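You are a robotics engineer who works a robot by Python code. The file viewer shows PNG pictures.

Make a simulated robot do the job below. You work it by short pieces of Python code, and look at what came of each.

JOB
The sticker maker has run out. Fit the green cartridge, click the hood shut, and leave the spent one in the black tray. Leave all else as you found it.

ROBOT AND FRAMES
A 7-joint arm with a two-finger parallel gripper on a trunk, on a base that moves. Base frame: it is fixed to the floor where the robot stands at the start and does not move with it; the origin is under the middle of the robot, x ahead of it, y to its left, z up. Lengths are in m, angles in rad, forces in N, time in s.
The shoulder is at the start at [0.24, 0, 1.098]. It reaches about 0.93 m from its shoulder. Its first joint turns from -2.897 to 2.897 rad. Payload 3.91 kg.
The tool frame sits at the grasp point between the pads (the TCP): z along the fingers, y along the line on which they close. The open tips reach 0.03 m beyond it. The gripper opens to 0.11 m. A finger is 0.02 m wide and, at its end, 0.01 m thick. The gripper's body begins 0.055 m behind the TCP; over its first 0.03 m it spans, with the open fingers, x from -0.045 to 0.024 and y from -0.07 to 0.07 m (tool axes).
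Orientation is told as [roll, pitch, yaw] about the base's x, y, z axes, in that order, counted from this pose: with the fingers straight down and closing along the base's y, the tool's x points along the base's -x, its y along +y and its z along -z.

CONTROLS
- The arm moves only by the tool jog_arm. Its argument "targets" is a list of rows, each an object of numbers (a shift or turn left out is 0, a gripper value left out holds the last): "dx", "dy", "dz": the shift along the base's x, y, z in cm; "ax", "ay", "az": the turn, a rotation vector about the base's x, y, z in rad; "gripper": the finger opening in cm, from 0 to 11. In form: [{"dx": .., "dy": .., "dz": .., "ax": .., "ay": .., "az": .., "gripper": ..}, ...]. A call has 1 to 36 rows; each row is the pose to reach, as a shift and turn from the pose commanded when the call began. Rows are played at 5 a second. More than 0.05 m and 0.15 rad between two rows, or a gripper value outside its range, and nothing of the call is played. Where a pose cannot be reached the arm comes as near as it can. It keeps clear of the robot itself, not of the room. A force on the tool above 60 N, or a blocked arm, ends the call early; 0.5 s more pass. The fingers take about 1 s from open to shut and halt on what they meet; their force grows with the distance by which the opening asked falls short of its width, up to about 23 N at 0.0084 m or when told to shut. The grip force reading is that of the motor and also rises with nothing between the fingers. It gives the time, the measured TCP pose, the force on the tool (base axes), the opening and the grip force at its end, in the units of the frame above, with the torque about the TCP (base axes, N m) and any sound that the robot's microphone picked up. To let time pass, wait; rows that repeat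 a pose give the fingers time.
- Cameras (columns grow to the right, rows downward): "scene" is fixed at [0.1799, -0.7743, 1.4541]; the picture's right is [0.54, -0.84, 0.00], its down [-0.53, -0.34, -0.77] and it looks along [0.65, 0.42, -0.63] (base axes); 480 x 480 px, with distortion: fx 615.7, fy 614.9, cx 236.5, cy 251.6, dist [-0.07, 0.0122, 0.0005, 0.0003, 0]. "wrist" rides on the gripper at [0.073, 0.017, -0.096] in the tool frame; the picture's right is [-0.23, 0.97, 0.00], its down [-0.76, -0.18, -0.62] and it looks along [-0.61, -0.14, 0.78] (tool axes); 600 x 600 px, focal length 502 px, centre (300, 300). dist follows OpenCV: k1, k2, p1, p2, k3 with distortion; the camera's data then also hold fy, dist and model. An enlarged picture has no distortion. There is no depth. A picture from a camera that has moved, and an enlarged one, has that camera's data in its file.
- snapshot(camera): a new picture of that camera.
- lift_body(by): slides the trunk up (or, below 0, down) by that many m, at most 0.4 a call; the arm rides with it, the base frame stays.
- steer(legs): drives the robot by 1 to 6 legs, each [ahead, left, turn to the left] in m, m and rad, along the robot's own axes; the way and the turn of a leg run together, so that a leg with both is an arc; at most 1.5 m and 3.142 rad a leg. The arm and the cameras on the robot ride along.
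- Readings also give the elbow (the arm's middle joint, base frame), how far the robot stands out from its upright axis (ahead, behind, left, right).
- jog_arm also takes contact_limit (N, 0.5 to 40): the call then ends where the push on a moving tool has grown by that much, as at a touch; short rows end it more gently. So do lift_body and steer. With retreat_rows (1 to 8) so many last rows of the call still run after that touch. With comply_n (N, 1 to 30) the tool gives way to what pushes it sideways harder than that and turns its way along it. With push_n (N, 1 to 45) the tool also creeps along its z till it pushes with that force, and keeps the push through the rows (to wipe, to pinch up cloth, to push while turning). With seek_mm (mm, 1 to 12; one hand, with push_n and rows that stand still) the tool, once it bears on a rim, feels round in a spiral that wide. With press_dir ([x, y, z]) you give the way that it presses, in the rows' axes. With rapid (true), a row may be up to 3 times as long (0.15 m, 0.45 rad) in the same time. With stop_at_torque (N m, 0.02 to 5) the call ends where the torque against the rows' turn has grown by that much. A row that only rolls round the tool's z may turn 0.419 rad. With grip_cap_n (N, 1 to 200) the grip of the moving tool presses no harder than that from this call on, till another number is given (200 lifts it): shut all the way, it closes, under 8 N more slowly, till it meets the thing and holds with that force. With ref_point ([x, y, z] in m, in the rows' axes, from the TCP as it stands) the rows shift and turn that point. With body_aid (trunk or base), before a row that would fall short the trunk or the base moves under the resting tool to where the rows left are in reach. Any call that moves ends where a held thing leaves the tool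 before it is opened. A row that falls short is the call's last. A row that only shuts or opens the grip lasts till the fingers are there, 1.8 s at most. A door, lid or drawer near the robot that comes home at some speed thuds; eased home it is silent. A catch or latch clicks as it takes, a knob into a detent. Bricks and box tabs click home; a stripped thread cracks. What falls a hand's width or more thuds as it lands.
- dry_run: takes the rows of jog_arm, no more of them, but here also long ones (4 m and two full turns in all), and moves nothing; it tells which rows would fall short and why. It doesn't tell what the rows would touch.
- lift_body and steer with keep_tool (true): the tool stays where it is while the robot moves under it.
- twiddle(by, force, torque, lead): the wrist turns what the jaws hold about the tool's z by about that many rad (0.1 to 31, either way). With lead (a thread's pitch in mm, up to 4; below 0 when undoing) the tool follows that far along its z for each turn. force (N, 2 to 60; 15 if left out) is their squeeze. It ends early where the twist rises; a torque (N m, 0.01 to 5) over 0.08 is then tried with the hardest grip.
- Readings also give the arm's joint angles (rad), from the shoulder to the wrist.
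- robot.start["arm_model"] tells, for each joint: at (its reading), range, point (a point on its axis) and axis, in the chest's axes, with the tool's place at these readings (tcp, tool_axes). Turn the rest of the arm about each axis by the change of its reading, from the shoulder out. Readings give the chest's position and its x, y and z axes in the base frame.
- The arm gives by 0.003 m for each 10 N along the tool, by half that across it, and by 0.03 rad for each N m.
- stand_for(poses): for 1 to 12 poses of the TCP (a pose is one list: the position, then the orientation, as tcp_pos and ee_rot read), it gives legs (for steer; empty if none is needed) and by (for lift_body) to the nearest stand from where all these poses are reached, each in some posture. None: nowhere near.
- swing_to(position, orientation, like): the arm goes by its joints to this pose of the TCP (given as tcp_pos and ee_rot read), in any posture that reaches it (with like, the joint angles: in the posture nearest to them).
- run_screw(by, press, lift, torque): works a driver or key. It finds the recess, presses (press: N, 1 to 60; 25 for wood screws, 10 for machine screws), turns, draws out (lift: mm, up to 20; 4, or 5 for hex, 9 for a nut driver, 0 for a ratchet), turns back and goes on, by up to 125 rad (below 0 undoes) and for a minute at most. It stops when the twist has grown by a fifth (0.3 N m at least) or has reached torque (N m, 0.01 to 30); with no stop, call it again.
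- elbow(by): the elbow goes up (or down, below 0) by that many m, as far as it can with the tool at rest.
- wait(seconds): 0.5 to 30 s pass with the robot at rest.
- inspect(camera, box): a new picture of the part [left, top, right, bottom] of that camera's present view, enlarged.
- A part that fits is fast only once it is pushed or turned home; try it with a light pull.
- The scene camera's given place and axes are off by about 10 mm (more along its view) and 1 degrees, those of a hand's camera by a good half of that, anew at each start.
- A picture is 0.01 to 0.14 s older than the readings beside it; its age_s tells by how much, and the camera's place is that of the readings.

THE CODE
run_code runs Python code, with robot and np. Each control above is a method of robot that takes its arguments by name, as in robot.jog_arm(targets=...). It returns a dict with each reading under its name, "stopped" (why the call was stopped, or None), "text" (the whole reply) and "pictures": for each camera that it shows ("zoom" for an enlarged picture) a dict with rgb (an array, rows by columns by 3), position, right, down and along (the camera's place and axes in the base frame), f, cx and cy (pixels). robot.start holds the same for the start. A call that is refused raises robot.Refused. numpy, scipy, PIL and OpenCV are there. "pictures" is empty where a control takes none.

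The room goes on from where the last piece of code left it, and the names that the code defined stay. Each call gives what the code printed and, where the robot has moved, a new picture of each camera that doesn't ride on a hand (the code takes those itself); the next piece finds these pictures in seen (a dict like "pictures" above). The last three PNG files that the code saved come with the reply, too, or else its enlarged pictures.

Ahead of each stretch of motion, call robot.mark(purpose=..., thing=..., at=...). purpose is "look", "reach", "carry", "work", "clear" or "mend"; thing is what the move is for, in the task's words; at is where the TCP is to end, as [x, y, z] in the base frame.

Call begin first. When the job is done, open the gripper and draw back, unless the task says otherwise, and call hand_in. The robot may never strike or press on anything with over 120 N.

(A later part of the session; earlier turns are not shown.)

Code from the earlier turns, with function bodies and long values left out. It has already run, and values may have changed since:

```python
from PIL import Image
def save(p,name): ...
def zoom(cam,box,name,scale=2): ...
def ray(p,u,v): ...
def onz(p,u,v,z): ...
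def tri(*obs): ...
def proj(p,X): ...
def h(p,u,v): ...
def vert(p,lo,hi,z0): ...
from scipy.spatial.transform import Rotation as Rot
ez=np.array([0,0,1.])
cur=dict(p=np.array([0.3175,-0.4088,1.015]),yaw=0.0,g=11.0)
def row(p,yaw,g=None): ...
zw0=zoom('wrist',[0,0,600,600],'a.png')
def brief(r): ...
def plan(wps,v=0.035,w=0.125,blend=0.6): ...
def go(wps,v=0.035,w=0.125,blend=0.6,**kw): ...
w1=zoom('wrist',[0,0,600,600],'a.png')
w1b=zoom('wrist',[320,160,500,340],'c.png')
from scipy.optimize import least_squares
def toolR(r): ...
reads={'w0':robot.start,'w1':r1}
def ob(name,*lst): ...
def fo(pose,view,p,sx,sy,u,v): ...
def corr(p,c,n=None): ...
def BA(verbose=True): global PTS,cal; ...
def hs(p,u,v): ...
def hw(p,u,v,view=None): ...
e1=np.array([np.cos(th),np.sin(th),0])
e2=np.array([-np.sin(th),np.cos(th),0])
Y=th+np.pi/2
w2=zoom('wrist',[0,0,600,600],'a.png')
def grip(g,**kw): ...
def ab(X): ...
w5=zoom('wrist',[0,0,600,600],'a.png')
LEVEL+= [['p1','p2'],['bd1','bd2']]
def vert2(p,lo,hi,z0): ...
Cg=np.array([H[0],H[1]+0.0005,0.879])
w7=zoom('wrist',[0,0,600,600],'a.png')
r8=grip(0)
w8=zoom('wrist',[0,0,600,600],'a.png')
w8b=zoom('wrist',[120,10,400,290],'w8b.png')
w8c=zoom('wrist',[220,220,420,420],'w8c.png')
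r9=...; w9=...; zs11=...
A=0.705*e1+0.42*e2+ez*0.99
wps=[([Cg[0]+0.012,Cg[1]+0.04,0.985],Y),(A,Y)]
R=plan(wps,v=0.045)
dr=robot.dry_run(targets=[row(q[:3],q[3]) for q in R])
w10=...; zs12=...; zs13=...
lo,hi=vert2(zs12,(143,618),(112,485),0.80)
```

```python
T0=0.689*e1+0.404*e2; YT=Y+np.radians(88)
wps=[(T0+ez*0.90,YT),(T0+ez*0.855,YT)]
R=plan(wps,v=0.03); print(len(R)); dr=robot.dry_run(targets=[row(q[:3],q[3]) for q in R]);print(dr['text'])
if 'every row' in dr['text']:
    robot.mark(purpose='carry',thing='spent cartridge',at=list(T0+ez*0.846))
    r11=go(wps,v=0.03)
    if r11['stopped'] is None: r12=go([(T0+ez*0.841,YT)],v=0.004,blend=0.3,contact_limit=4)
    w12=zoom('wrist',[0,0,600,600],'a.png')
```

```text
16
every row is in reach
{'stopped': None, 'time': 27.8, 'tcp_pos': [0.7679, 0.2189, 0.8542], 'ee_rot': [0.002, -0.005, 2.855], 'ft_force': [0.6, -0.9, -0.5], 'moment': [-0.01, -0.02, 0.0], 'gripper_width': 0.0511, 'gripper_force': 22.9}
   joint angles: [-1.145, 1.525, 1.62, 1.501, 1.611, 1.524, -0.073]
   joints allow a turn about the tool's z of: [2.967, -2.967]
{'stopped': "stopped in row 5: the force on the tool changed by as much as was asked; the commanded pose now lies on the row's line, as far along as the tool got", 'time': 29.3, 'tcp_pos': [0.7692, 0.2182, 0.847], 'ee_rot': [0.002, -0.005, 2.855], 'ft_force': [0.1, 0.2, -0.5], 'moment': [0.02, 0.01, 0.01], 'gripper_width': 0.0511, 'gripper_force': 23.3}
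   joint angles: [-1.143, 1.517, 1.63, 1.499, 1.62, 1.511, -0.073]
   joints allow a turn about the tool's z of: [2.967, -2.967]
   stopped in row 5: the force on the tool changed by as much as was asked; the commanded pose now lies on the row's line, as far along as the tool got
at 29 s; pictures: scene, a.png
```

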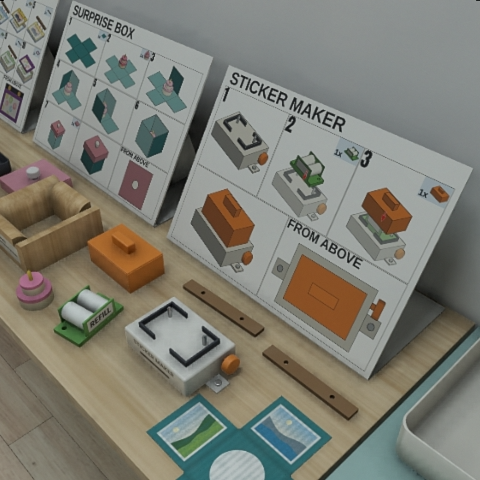

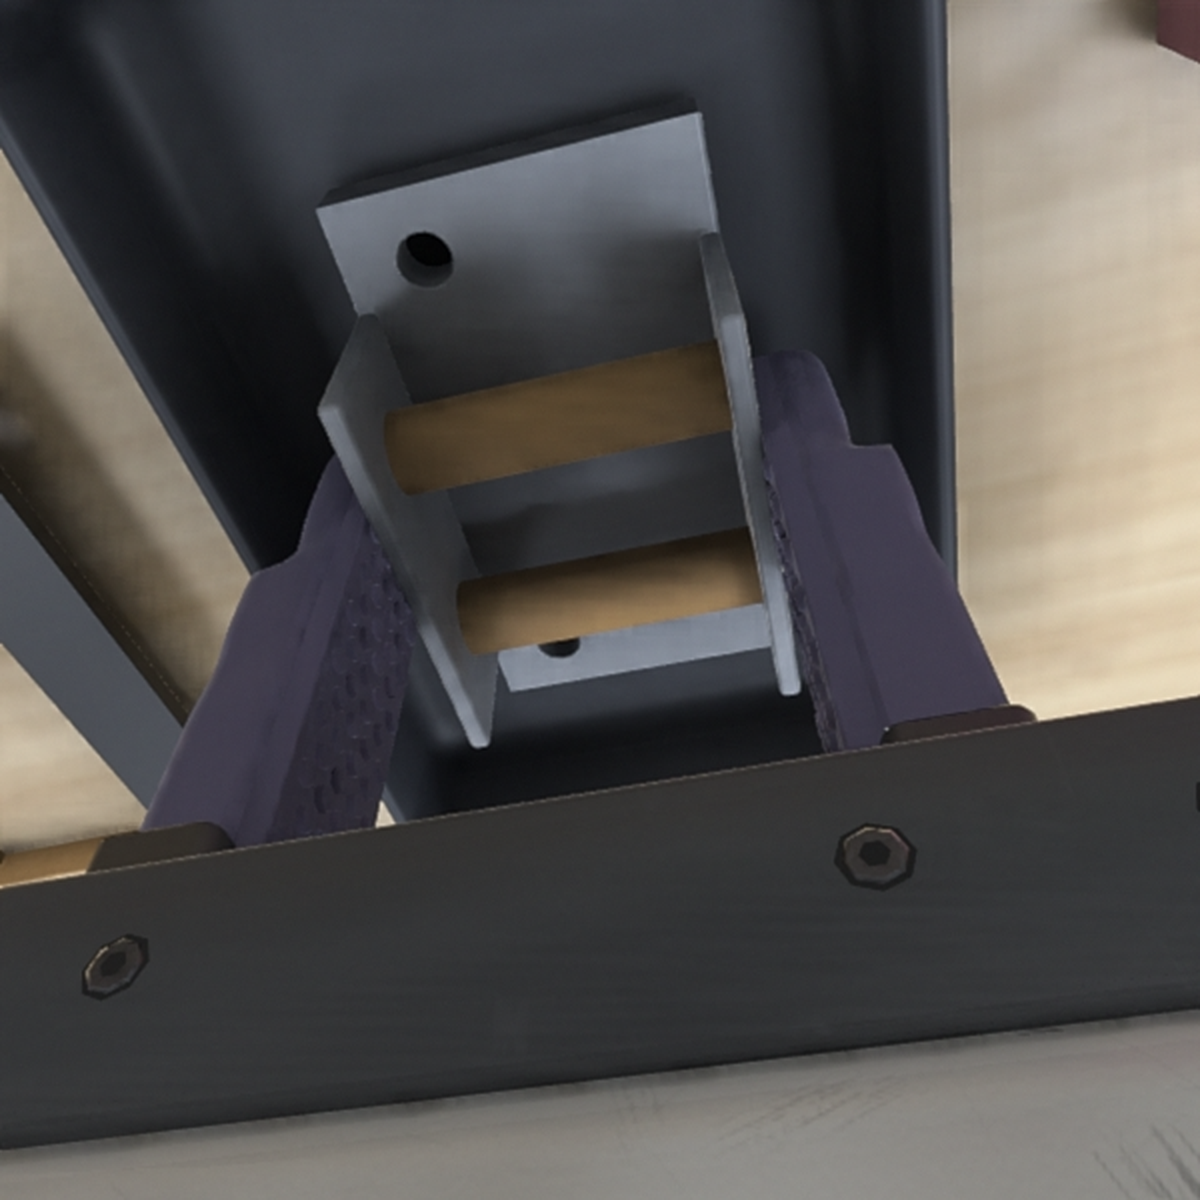

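```python
cur['p']=T0+ez*0.8475
robot.mark(purpose='clear',thing='spent cartridge',at=list(T0+ez*0.93))
grip(6.8)
r13=go([(T0+ez*0.93,YT)],v=0.03)
w13=zoom('wrist',[0,0,600,600],'a.png')
Gc=np.mean([PTS[n] for n in ['g1','g2','g3','g4']],axis=0);Gc[2]=0;Gc[0]-=0.0005; YG=np.radians(177.25);print(Gc)
wps=[(T0-0.05*e2+ez*0.955,YT,7.4),(Gc+ez*0.95,YG,7.4),(Gc+ez*0.89,YG,7.4)]
R=plan(wps,v=0.042); print(len(R)); dr=robot.dry_run(targets=[row(q[:3],q[3]) for q in R]+[row(Gc+ez*0.8425,YG)]);print(dr['text'])
if 'every row' in dr['text'] and r13['stopped'] is None:
    robot.mark(purpose='reach',thing='green cartridge',at=list(Gc+ez*0.8425))
    r14=go(wps,v=0.042); reads['w14']=r14
    w14=zoom('wrist',[0,0,600,600],'b.png')
    zs14=zoom('scene',[35,245,145,355],'c.png')
```

```text
{'stopped': None, 'time': 29.8, 'tcp_pos': [0.7692, 0.2182, 0.847], 'ee_rot': [0.002, -0.005, 2.855], 'ft_force': [1.1, 0.3, 1.0], 'moment': [-0.01, 0.02, -0.01], 'gripper_width': 0.0683, 'gripper_force': 0.0}
   mean force: [-0.04, -0.1, 0.01]
   joint angles: [-1.143, 1.517, 1.63, 1.499, 1.62, 1.511, -0.073]
   joints allow a turn about the tool's z of: [2.967, -2.967]
{'stopped': None, 'time': 31.3, 'tcp_pos': [0.7694, 0.2192, 0.929], 'ee_rot': [0.002, -0.005, 2.855], 'ft_force': [0.3, 0.0, 0.7], 'moment': [0.02, -0.02, -0.01], 'gripper_width': 0.0683, 'gripper_force': 0.0}
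   joint angles: [-1.143, 1.625, 1.536, 1.503, 1.517, 1.613, -0.075]
   joints allow a turn about the tool's z of: [2.967, -2.967]
[ 0.5994 -0.2603  0.    ]
16
every row is in reach
{'stopped': None, 'time': 34.9, 'tcp_pos': [0.5998, -0.2619, 0.8881], 'ee_rot': [-0.001, 0.002, 3.086], 'ft_force': [0.6, 0.5, -0.4], 'moment': [-0.01, -0.03, 0.02], 'gripper_width': 0.0741, 'gripper_force': 0.0}
   joint angles: [-0.375, 1.656, 1.641, 2.014, 1.527, 1.47, -1.58]
   joints allow a turn about the tool's z of: [4.538, -1.396]
at 35 s; pictures: scene, a.png, b.png, c.png
```

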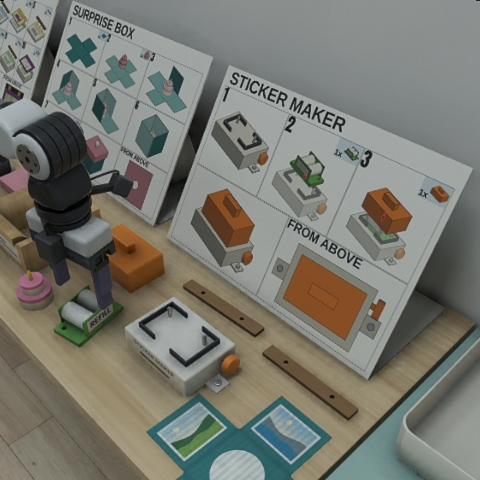

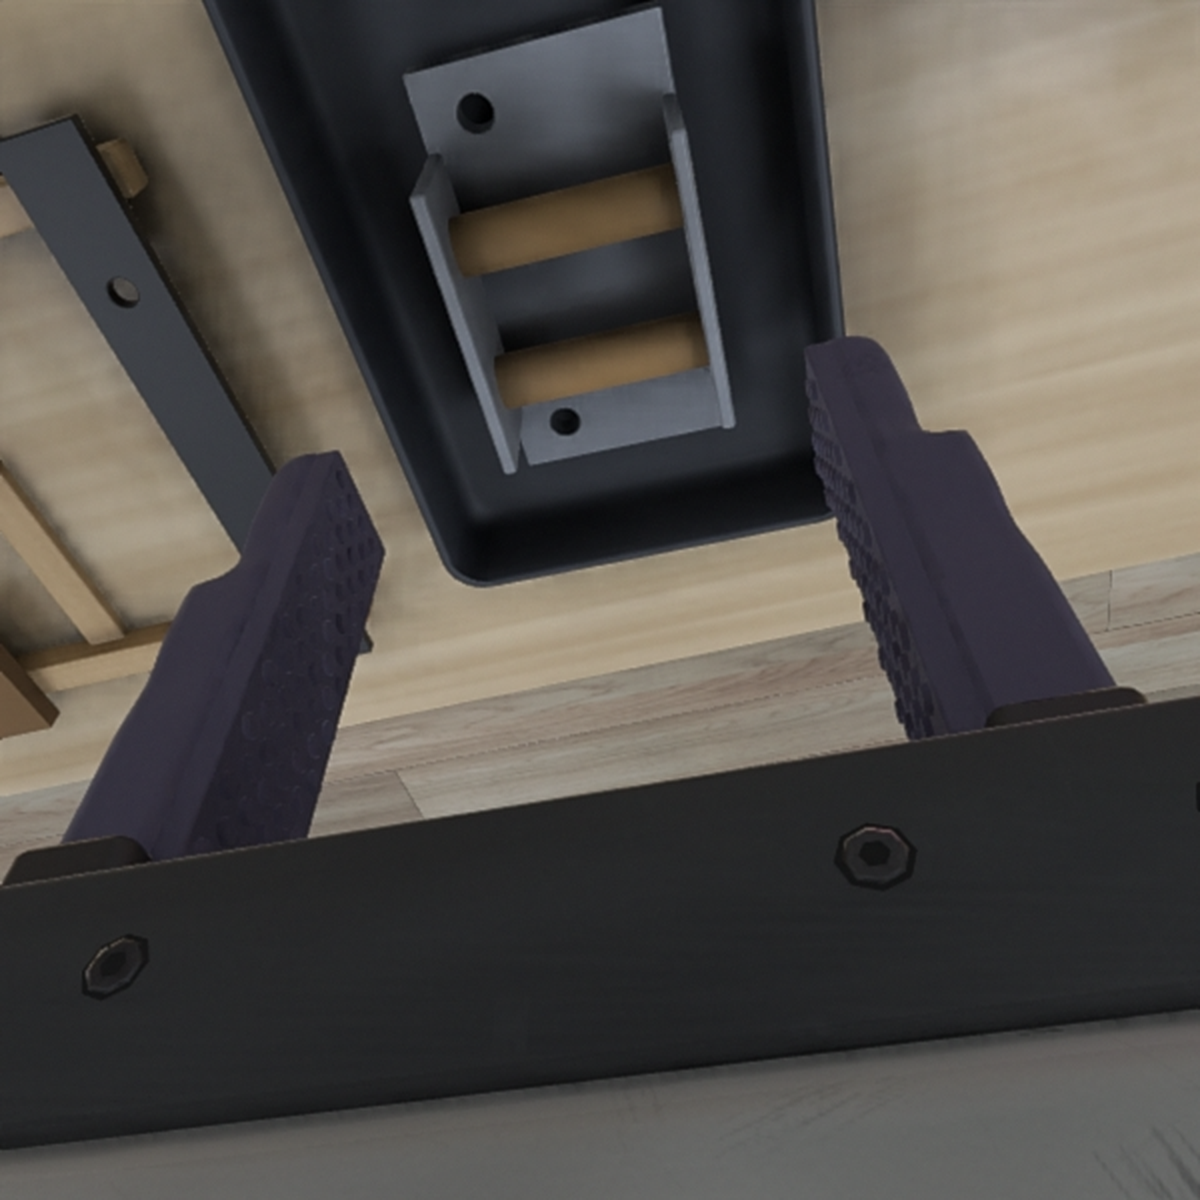

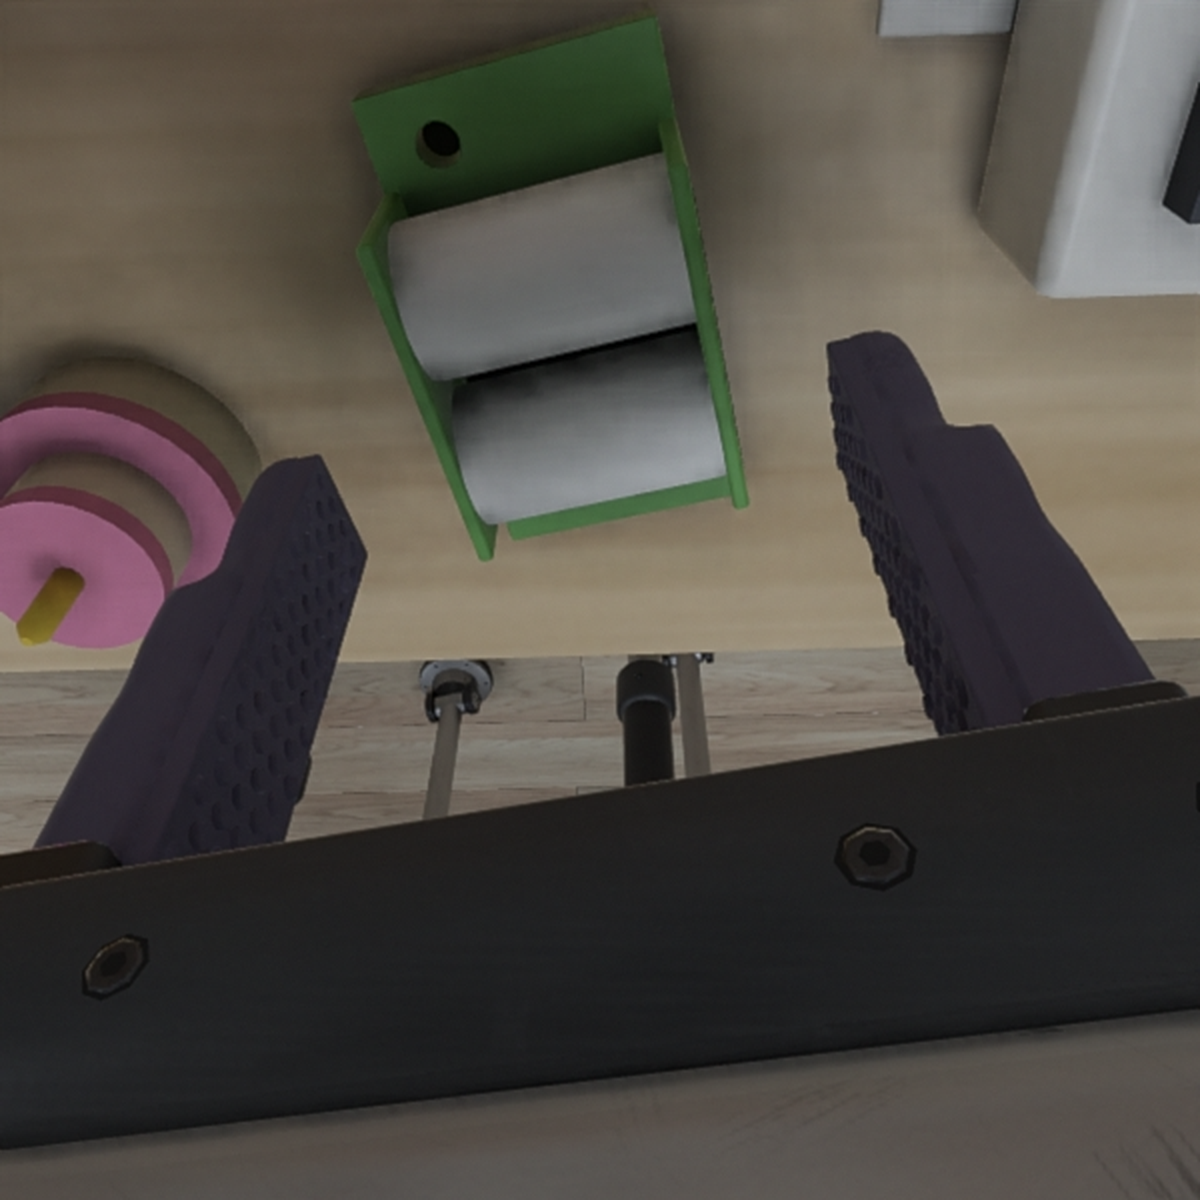

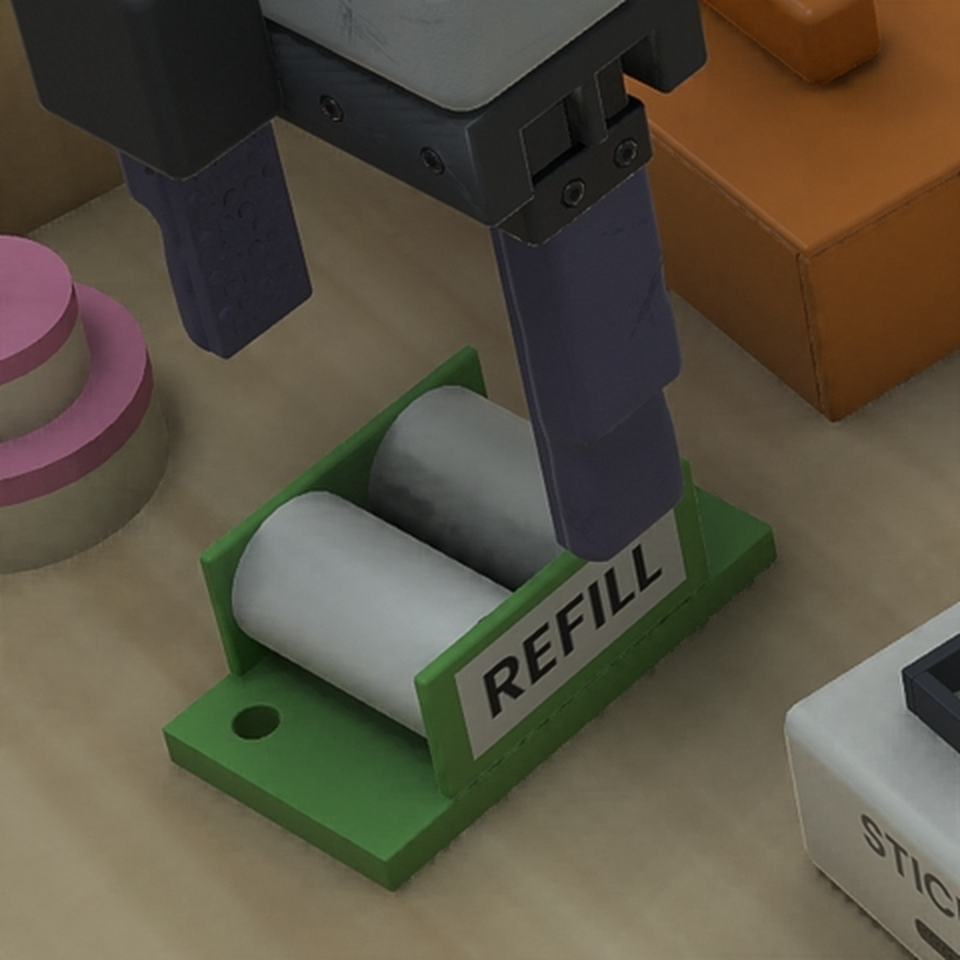

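```python
ob('gh2',('w14',w14,438,144)); ob('g3',('w14',w14,352,101)); ob('g2',('w14',w14,659,17)); ob('g4',('w14',w14,512,540))
fo('w14','s',zs14,-1,-1,227,359);fo('w14','s',zs14,1,-1,313,295)
BA(False)
G2=np.mean([PTS[n] for n in ['g1','g2','g3','g4']],axis=0);print(G2)
d=PTS['g2']+PTS['g3']-PTS['g1']-PTS['g4'];yg=np.arctan2(d[1],d[0])+np.pi;print(yg)
off=G2-np.array(r14['tcp_pos'])-cal['N']['w14'][:3];print(off)
if np.linalg.norm(off[:2])<0.004:
    tgt=np.array([Gc[0]+off[0]*0.7,Gc[1]+off[1]*0.7,0.8435]); YG2=YG+(yg-r14['ee_rot'][2])*0.7
    r15=go([(tgt,YG2)],v=0.02)
    if r15['stopped'] is None:
        r16=grip(0)
    w16=zoom('wrist',[0,0,600,600],'a.png')
```

```text
cost 61.869385854774144 312 max 3.6184153745742966 191
scene [-0.0016  0.0018  0.0038 -0.0071  0.0145  0.0143] [0.0015 0.0019 0.002  0.0021 0.0019 0.0015]
wrist [ 0.0039 -0.0002 -0.007  -0.0072 -0.0038  0.0057] [0.0004 0.0007 0.0009 0.002  0.0019 0.0015]
finger [0.0002 0.0007 0.0001] [0.0001 0.0001 0.001 ]
{'w0': array([-0.0003,  0.    , -0.    ,  0.0004,  0.0003, -0.0003]), 'w1': array([-0.0001,  0.    , -0.0002,  0.0007, -0.0003, -0.0008]), 'w10': array([-0.0002, -0.0001, -0.0001, -0.0001,  0.0004, -0.    ]), 'w14': array([-0.0005,  0.0003, -0.0005,  0.002 ,  0.0014, -0.    ]), 'w2': array([ 0.0001,  0.0003, -0.    ,  0.0009,  0.0004,  0.0009]), 'w5': array([ 0.    ,  0.0001,  0.0005,  0.0003, -0.    ,  0.0003]), 'w7': array([ 0.0006, -0.0002,  0.0003, -0.0001, -0.0005, -0.0002]), 'w8': array([ 0.0005, -0.    ,  0.0002,  0.0001, -0.0003, -0.0002]), 'w9': array([-0.0001, -0.0005, -0.0002, -0.0008, -0.    , -0.0006])}
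[ 0.6005 -0.2601  0.8067]
3.094253496311159
[ 0.0012  0.0014 -0.0808]
{'stopped': None, 'time': 36.1, 'tcp_pos': [0.6009, -0.2605, 0.8421], 'ee_rot': [0.001, 0.005, 3.096], 'ft_force': [-0.5, -0.8, -0.8], 'moment': [-0.01, 0.04, -0.02], 'gripper_width': 0.0741, 'gripper_force': 0.1}
   joint angles: [-0.368, 1.604, 1.728, 2.004, 1.611, 1.414, -1.592]
   joints allow a turn about the tool's z of: [4.538, -1.396]
{'stopped': None, 'time': 37.3, 'tcp_pos': [0.6005, -0.2606, 0.842], 'ee_rot': [0.001, 0.005, 3.096], 'ft_force': [0.7, 0.6, -0.1], 'moment': [0.02, 0.0, 0.01], 'gripper_width': 0.0509, 'gripper_force': 23.0}
   mean force: [0.11, -0.32, 0.04]
   joint angles: [-0.368, 1.604, 1.728, 2.005, 1.611, 1.414, -1.592]
   joints allow a turn about the tool's z of: [4.538, -1.396]
at 37 s; pictures: scene, a.png
```

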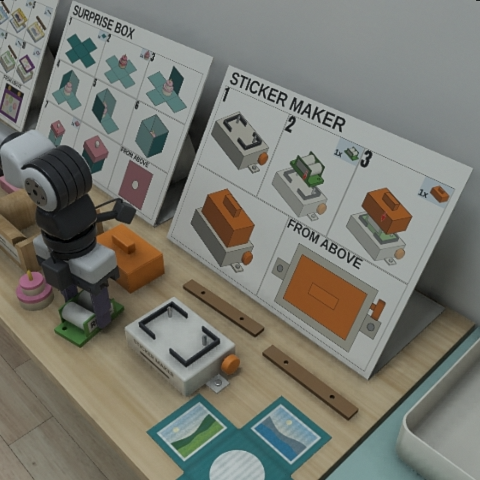

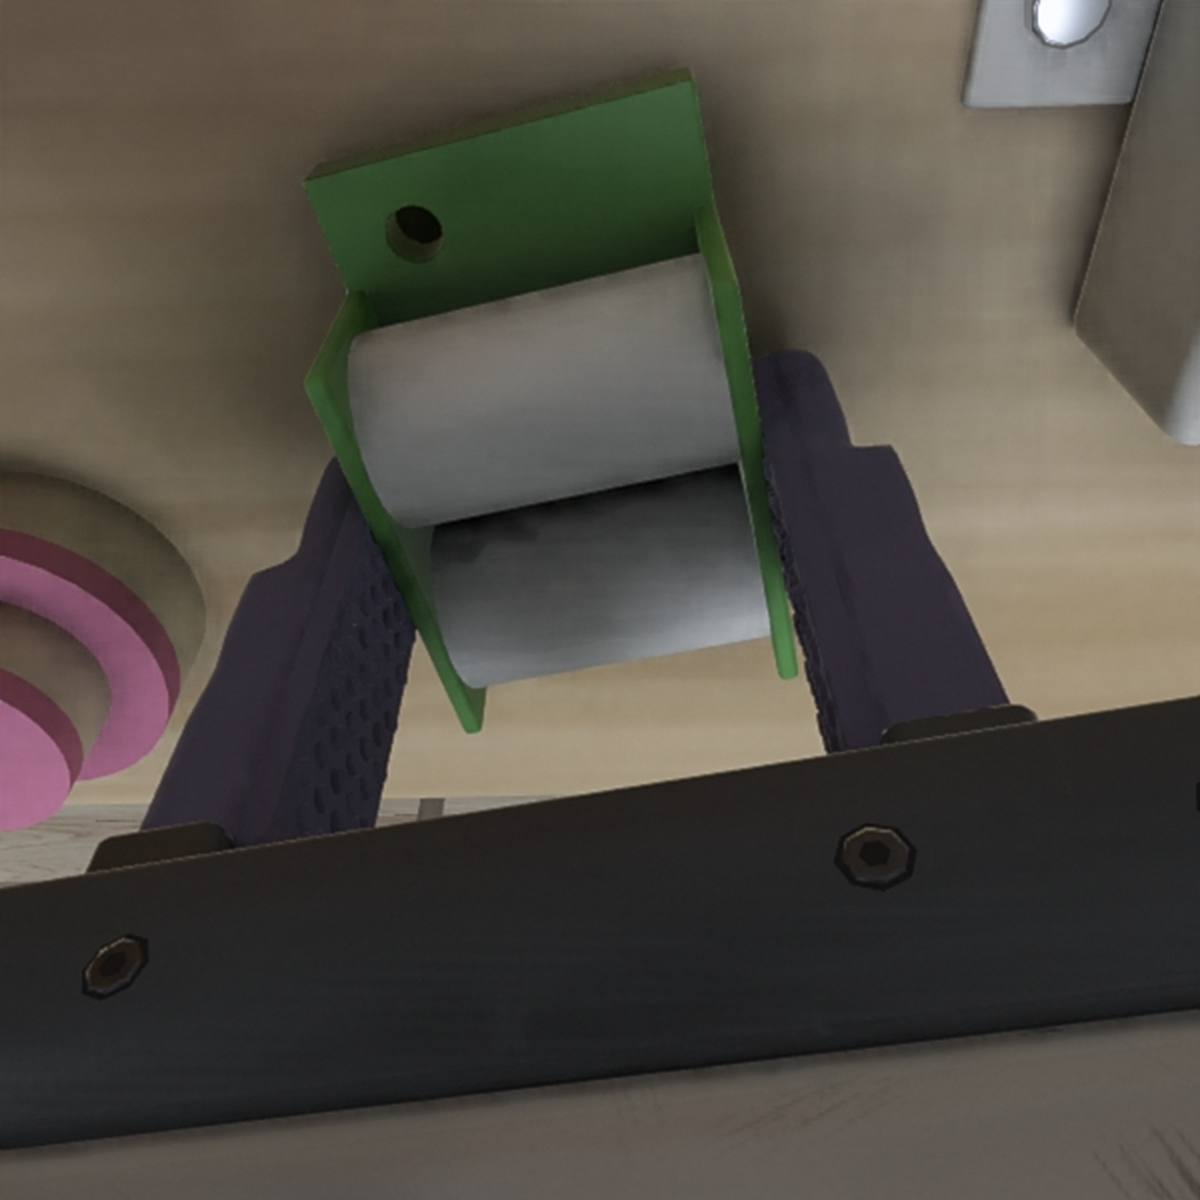

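```python
ws=dict(w0=zw0,w1=w1,w2=w2,w5=w5,w7=w7,w8=w8,w9=w9,w10=w10,w14=w14)
tc={k:np.mean([toolR(reads[v]).T@(p[k]-(np.array(reads[v]['tcp_pos']) if k=='position' else 0)) for v,p in ws.items()],axis=0) for k in ['position','right','down','along']}
print(tc, np.std([toolR(reads[v]).T@(p['position']-np.array(reads[v]['tcp_pos'])) for v,p in ws.items()],axis=0))
def tcam(p): q=dict(p);q.update(tc);return corr(q,cal['w'])
M=dict(hole=[.036,-.014,0],cl=[.046,-.026,0],cr=[.046,.026,0],tl=[.031,-.026,-.028],fl=[-.031,-.0245,-.028],fr=[-.031,.0245,-.028])
def pnp(p,obs):
    c=tcam(p)
    def res(x):
        Rm=Rot.from_rotvec(x[3:]).as_matrix()
        return np.r_[np.concatenate([proj(c,x[:3]+Rm@M[n])*2-.5-uv for n,uv in obs.items()]),x[3:]/0.005]
    s=least_squares(res,[0,0,.035,0,0,0],x_scale=.001);print(s.x,np.round(s.fun,1));return s.x
xs=pnp(w9,dict(hole=(426,258),cl=(317,209),cr=(700,111),tl=(318,410),fl=(480,747),fr=(790,694)))
xg=pnp(w16,dict(hole=(414,234),cl=(303,181),cr=(694,81),tl=(303,384),fl=(472,733),fr=(787,679)))
dlt=toolR(r8)@(xg-xs)[:3];print(dlt)
sock=np.array([0.6190,-0.4104,0]); print('from socket',sock-toolR(r8)@(xg[:3]*[1,1,0]),'from spent',np.array(r8['tcp_pos'])-dlt)
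Image.fromarray(w8['rgb']).resize((1200,1200),Image.LANCZOS).save('a.png')
Image.fromarray(w8b['rgb']).resize((1200,1200),Image.LANCZOS).save('b.png')
```

```text
{'position': array([ 0.0727,  0.0171, -0.0955]), 'right': array([-0.2277,  0.9737, -0.0005]), 'down': array([-0.7614, -0.1783, -0.6233]), 'along': array([-0.607 , -0.1416,  0.782 ])} [0.0007 0.0009 0.0005]
[-0.0036  0.0008  0.0365  0.0035  0.0049  0.0063] [ 0.3  2.2 -1.1 -0.4  0.6  0.9 -1.6 -2.   2.  -1.1  0.3  0.4  0.7  1.
  1.3]
[0.0002 0.0006 0.036  0.004  0.0049 0.0063] [ 1.2  1.1 -0.8  0.6  0.4  0.1 -1.6 -1.4  1.5 -0.6 -0.2  0.3  0.8  1.
  1.3]
[-0.0008 -0.0037  0.0005]
from socket [ 0.6196 -0.4104  0.    ] from spent [ 0.6208 -0.4091  0.8789]
at 37 s; pictures: a.png, b.png
```

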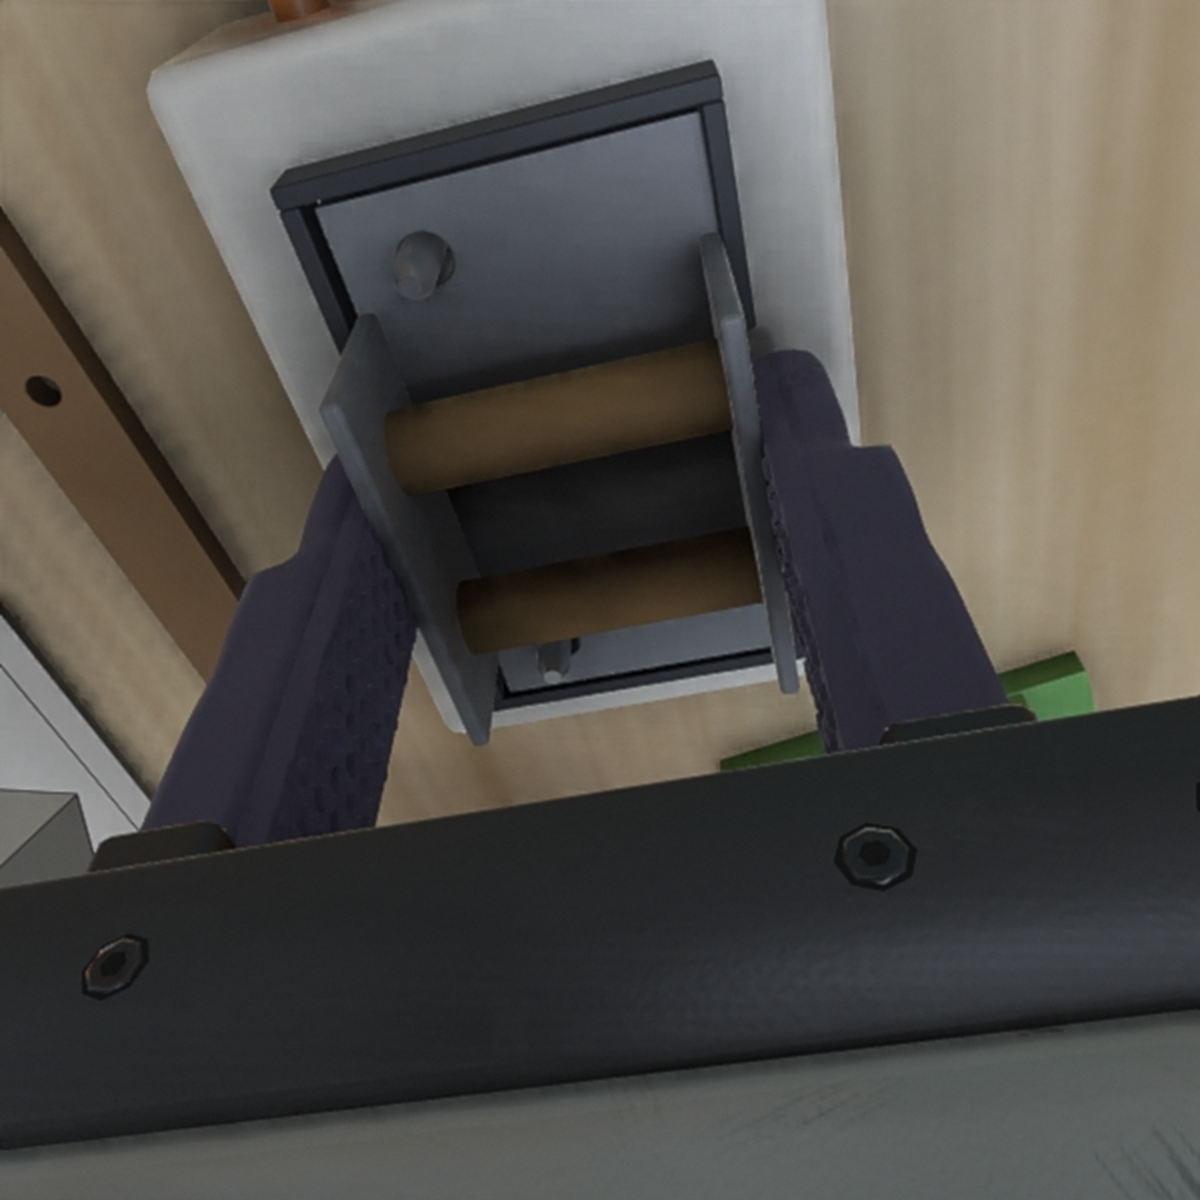

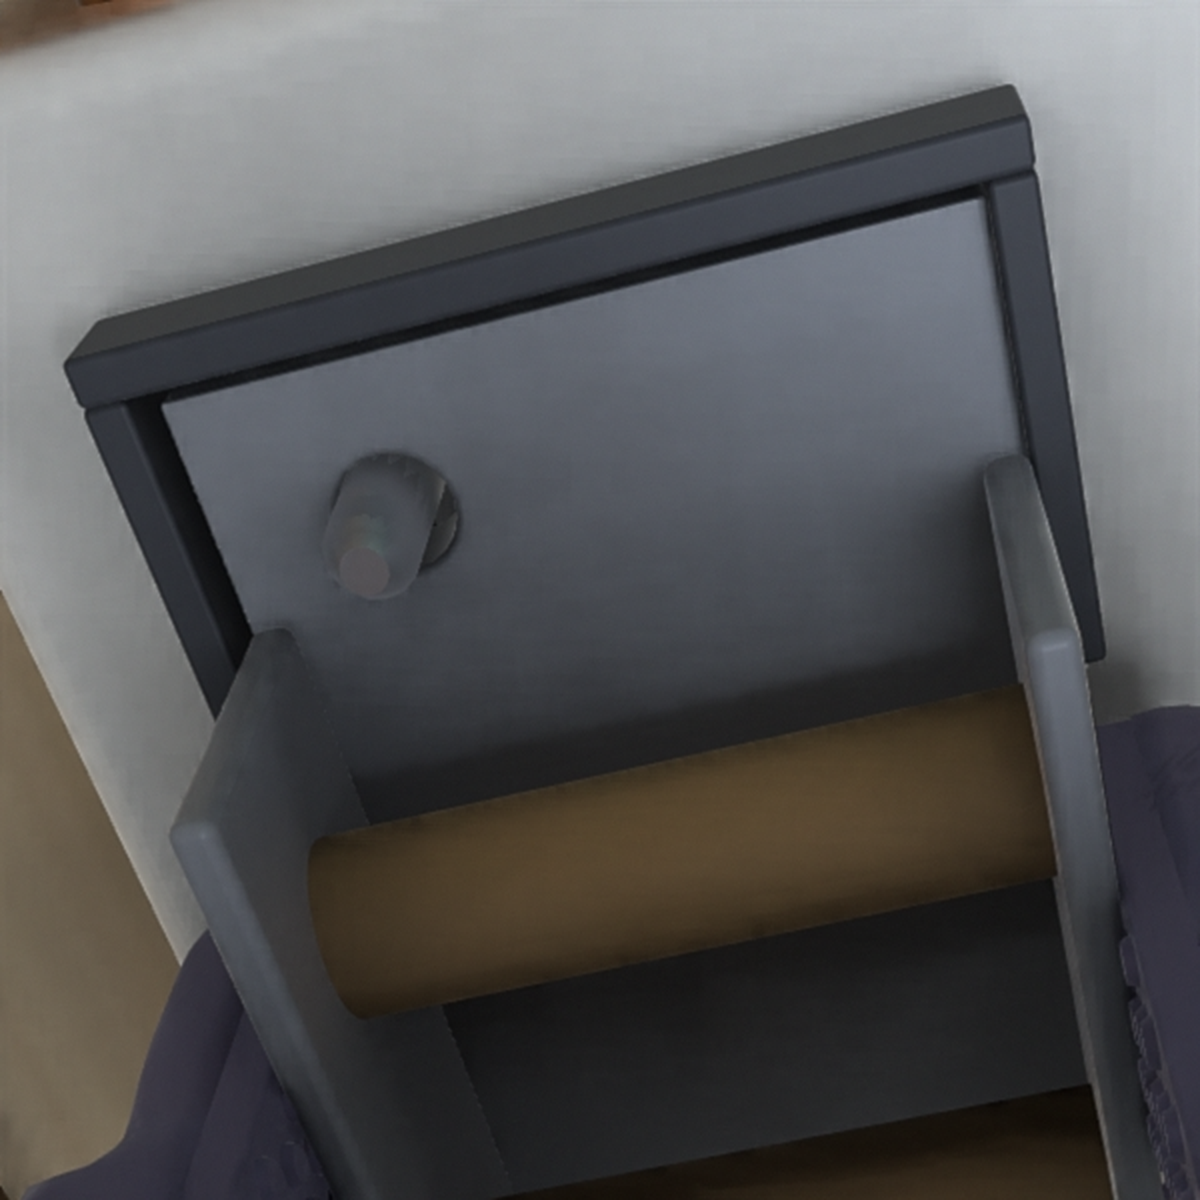

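```python
I=np.array([0.6197,-0.4090,0.0]); p0=cur['p'].copy()
wps=[([p0[0],p0[1],0.895],YG2),([p0[0]+0.002,p0[1]-0.015,0.93],YG2-0.15),(I+ez*0.93+[0,0.005,0],Y+0.05),(I+ez*0.903,Y)]
robot.mark(purpose='carry',thing='green cartridge',at=list(I+ez*0.903))
r17=go(wps,v=0.025,w=0.13); reads['w17']=r17
w17=zoom('wrist',[0,0,600,600],'a.png')
w17b=zoom('wrist',[130,0,380,250],'b.png')
zs17=zoom('scene',[130,285,230,385],'c.png')
```

```text
{'stopped': None, 'time': 41.5, 'tcp_pos': [0.6222, -0.4097, 0.9006], 'ee_rot': [-0.002, -0.001, 1.322], 'ft_force': [0.2, 0.4, -1.2], 'moment': [-0.01, -0.01, 0.0], 'gripper_width': 0.0509, 'gripper_force': 22.5}
   joint angles: [0.037, 1.62, 1.599, 1.571, 1.524, 1.543, 0.215]
   joints allow a turn about the tool's z of: [2.793, -3.142]
at 42 s; pictures: scene, a.png, b.png, c.png
```

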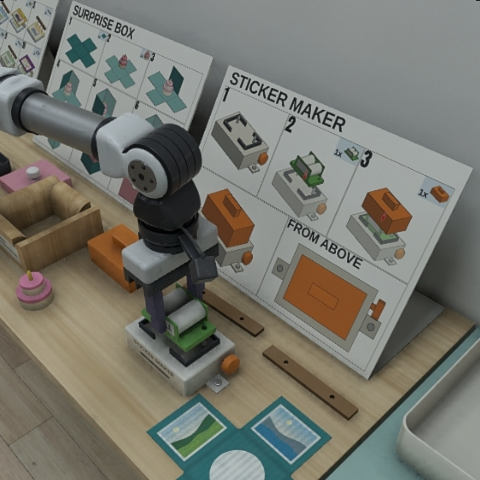

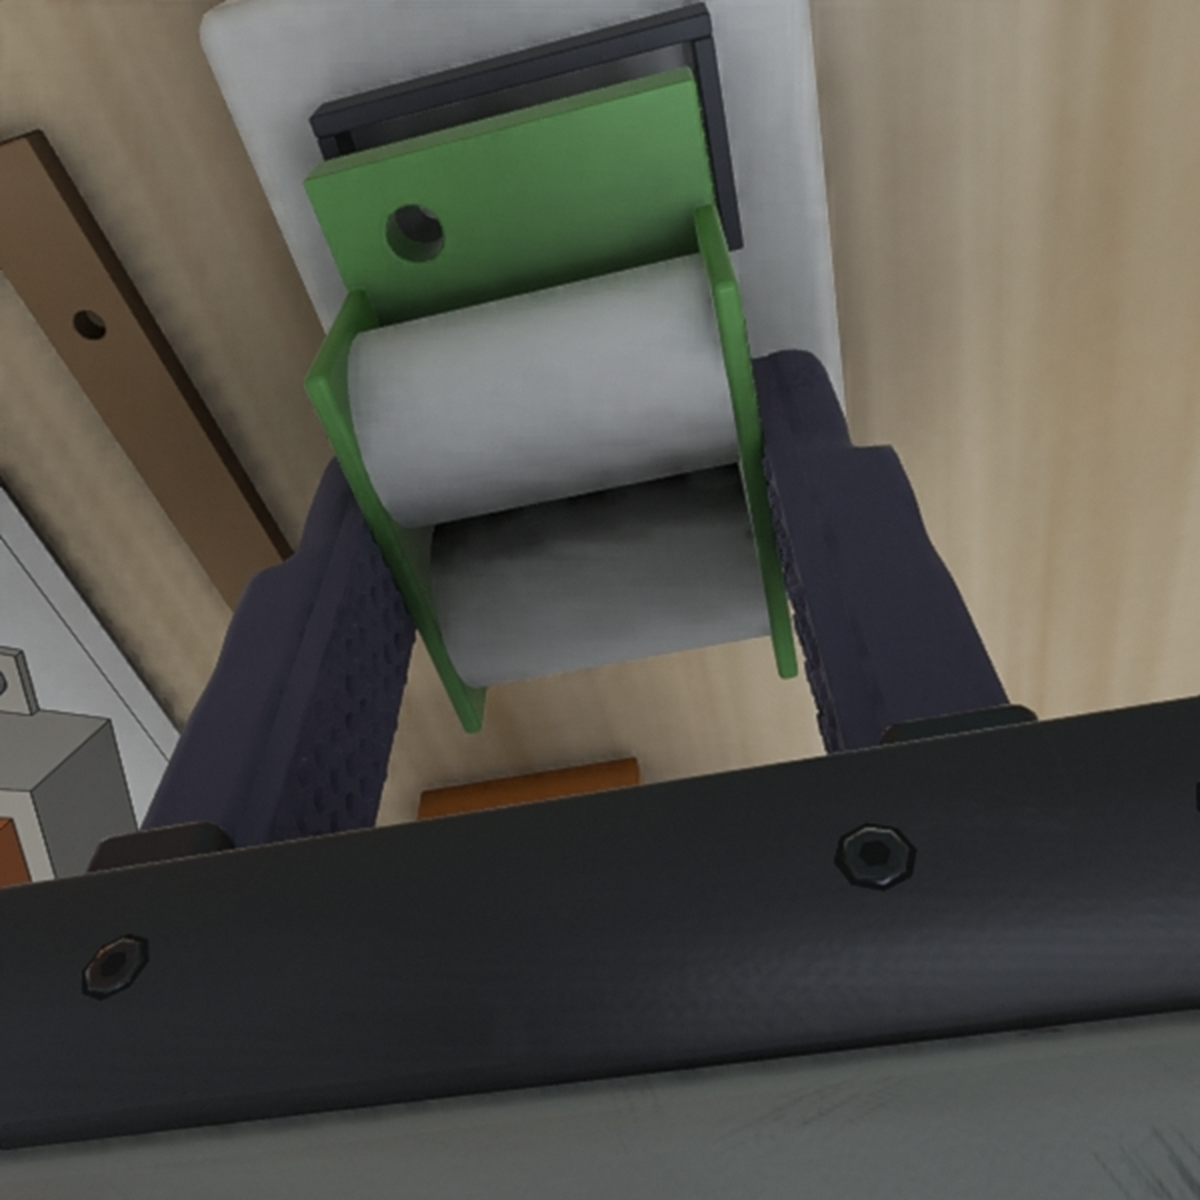

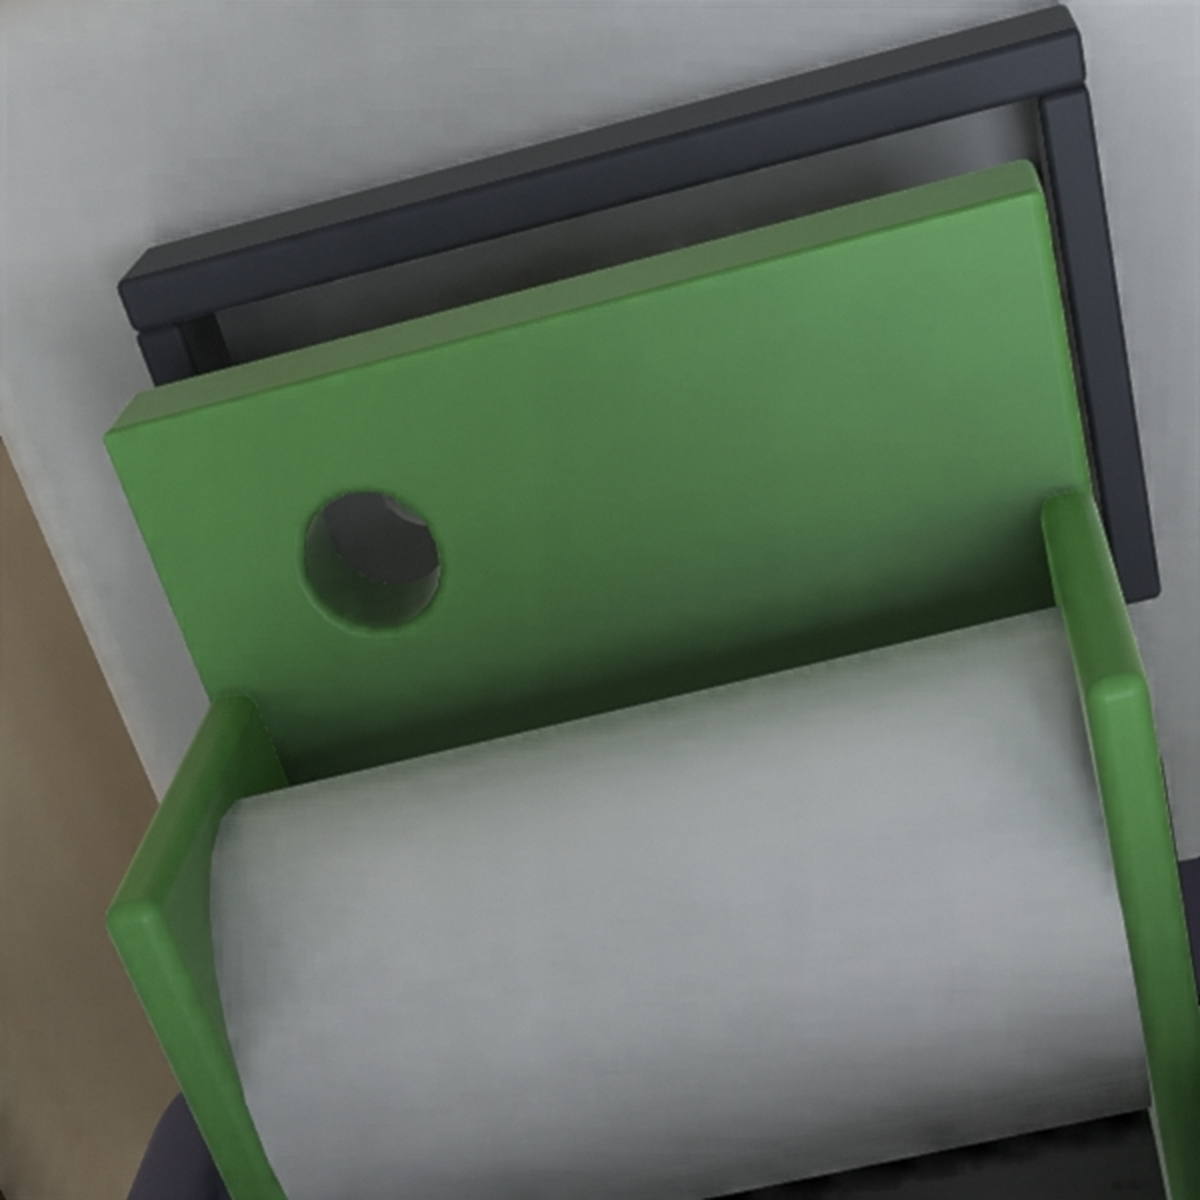

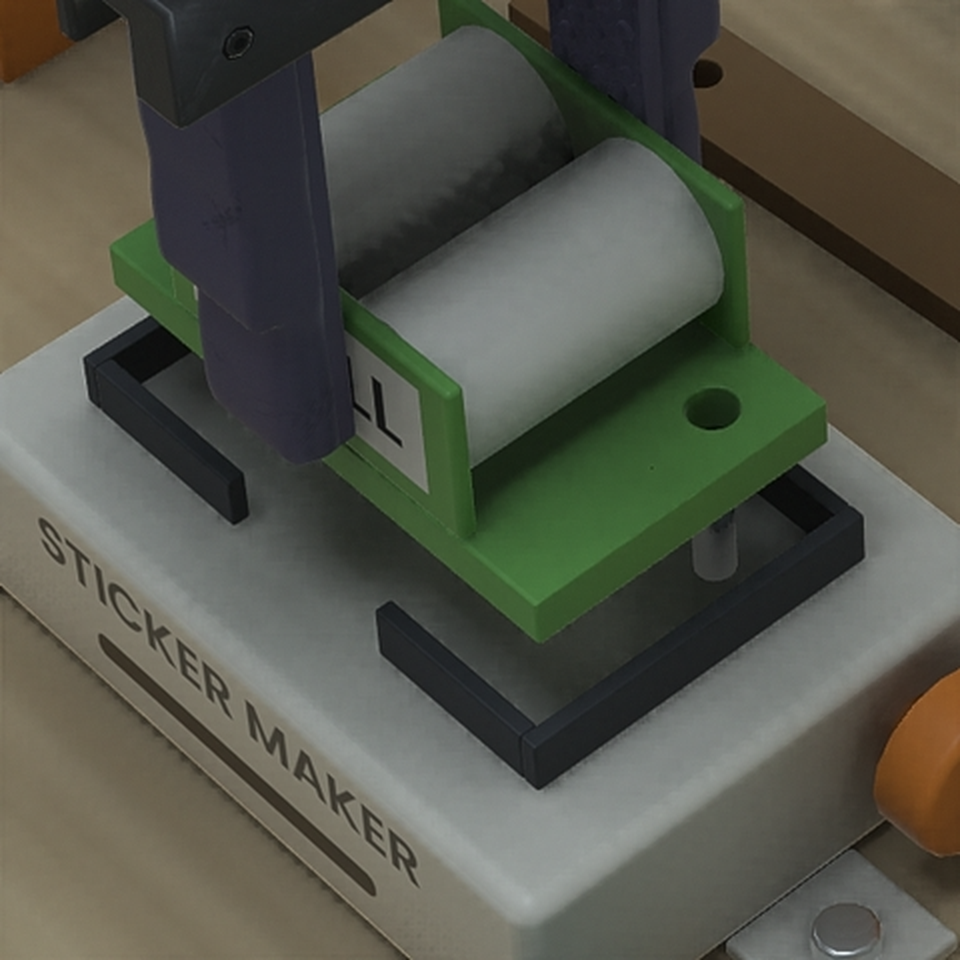

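```python
def T(s,w): return tri(hs(*s),hw(*w))
k1=T((zs17,534,744),(w17b,1081,27));k2=T((zs17,864,516),(w17b,116,286))
c1=T((zs17,537,606),(w17b,1043,191));c2=T((zs17,826,404),(w17b,102,437));hh=T((zs17,712,409),(w17b,372,560))
K1=T((zs13,534,744),(w8b,1030,116));K2=T((zs13,864,516),(w8b,63,365));pin=T((zs13,711,481),(w8b,364,571))
for n,v in dict(k1=k1,k2=k2,c1=c1,c2=c2,hh=hh,K1=K1,K2=K2,pin=pin).items():print(n,ab(v[0]),v[1])
print('hole-wall',ab(hh[0]-(k1[0]+k2[0])/2),'pin-wall',ab(pin[0]-(K1[0]+K2[0])/2),'plate-wall',ab((c1[0]+c2[0]-k1[0]-k2[0])/2))
for nm,pts,z in [('wall',[(1081,27),(116,286)],0.846),('plate',[(1043,191),(102,437)],0.866),('wallside',[(1081,27),(1161,597)],0.846)]:
    A,B=[onz(*hw(w17b,*q),z) for q in pts];d=B-A;print(nm,np.degrees(np.arctan2(d[1],d[0])))
for nm,pts,z in [('wall',[(534,744),(83,359)],0.846),('plate',[(537,606),(109,246)],0.866)]:
    A,B=[onz(*hs(zs17,*q),z) for q in pts];d=B-A;print(nm,np.degrees(np.arctan2(d[1],d[0])))
```

```text
k1 [ 0.6729 -0.2919  0.8465] [0.0006, 0.0006]
k2 [ 0.7319 -0.2921  0.8463] [0.0003, 0.0003]
c1 [ 0.6774 -0.2888  0.8678] [0.0004, 0.0004]
c2 [ 0.7284 -0.289   0.8689] [0.0004, 0.0004]
hh [ 0.7164 -0.2795  0.8694] [0.0005, 0.0005]
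K1 [ 0.6723 -0.2915  0.8469] [0.0001, 0.0001]
K2 [ 0.7315 -0.2914  0.8456] [0.0004, 0.0004]
pin [ 0.7156 -0.2782  0.8546] [0.0003, 0.0003]
hole-wall [0.014  0.0125 0.023 ] pin-wall [0.0137 0.0133 0.0084] plate-wall [0.0005 0.0031 0.022 ]
wall -14.398950408538006
plate -14.273796216859285
wallside 75.17148045049076
wall 75.85160579178698
plate 75.60410422639156
at 42 s; pictures: none, as the robot has not moved
```

```python
I2=I-0.0004*e1+0.0006*e2
robot.mark(purpose='work',thing='green cartridge',at=list(I2+ez*0.879))
r18=go([(I2+ez*0.899,Y),(I2+ez*0.877,Y)],v=0.004,blend=0.3,contact_limit=8)
w18=zoom('wrist',[0,0,600,600],'a.png')
w18b=zoom('wrist',[120,10,400,290],'b.png')
zs18=zoom('scene',[130,285,230,385],'c.png')
```

```text
{'stopped': None, 'time': 43.4, 'tcp_pos': [0.6211, -0.4078, 0.8801], 'ee_rot': [-0.001, 0.003, 1.324], 'ft_force': [-0.4, -0.8, 4.8], 'moment': [-0.04, 0.11, 0.01], 'gripper_width': 0.0509, 'gripper_force': 23.1}
   joint angles: [0.033, 1.59, 1.628, 1.574, 1.553, 1.51, 0.211]
   joints allow a turn about the tool's z of: [2.793, -3.142]
at 43 s; pictures: scene, a.png, b.png, c.png
```

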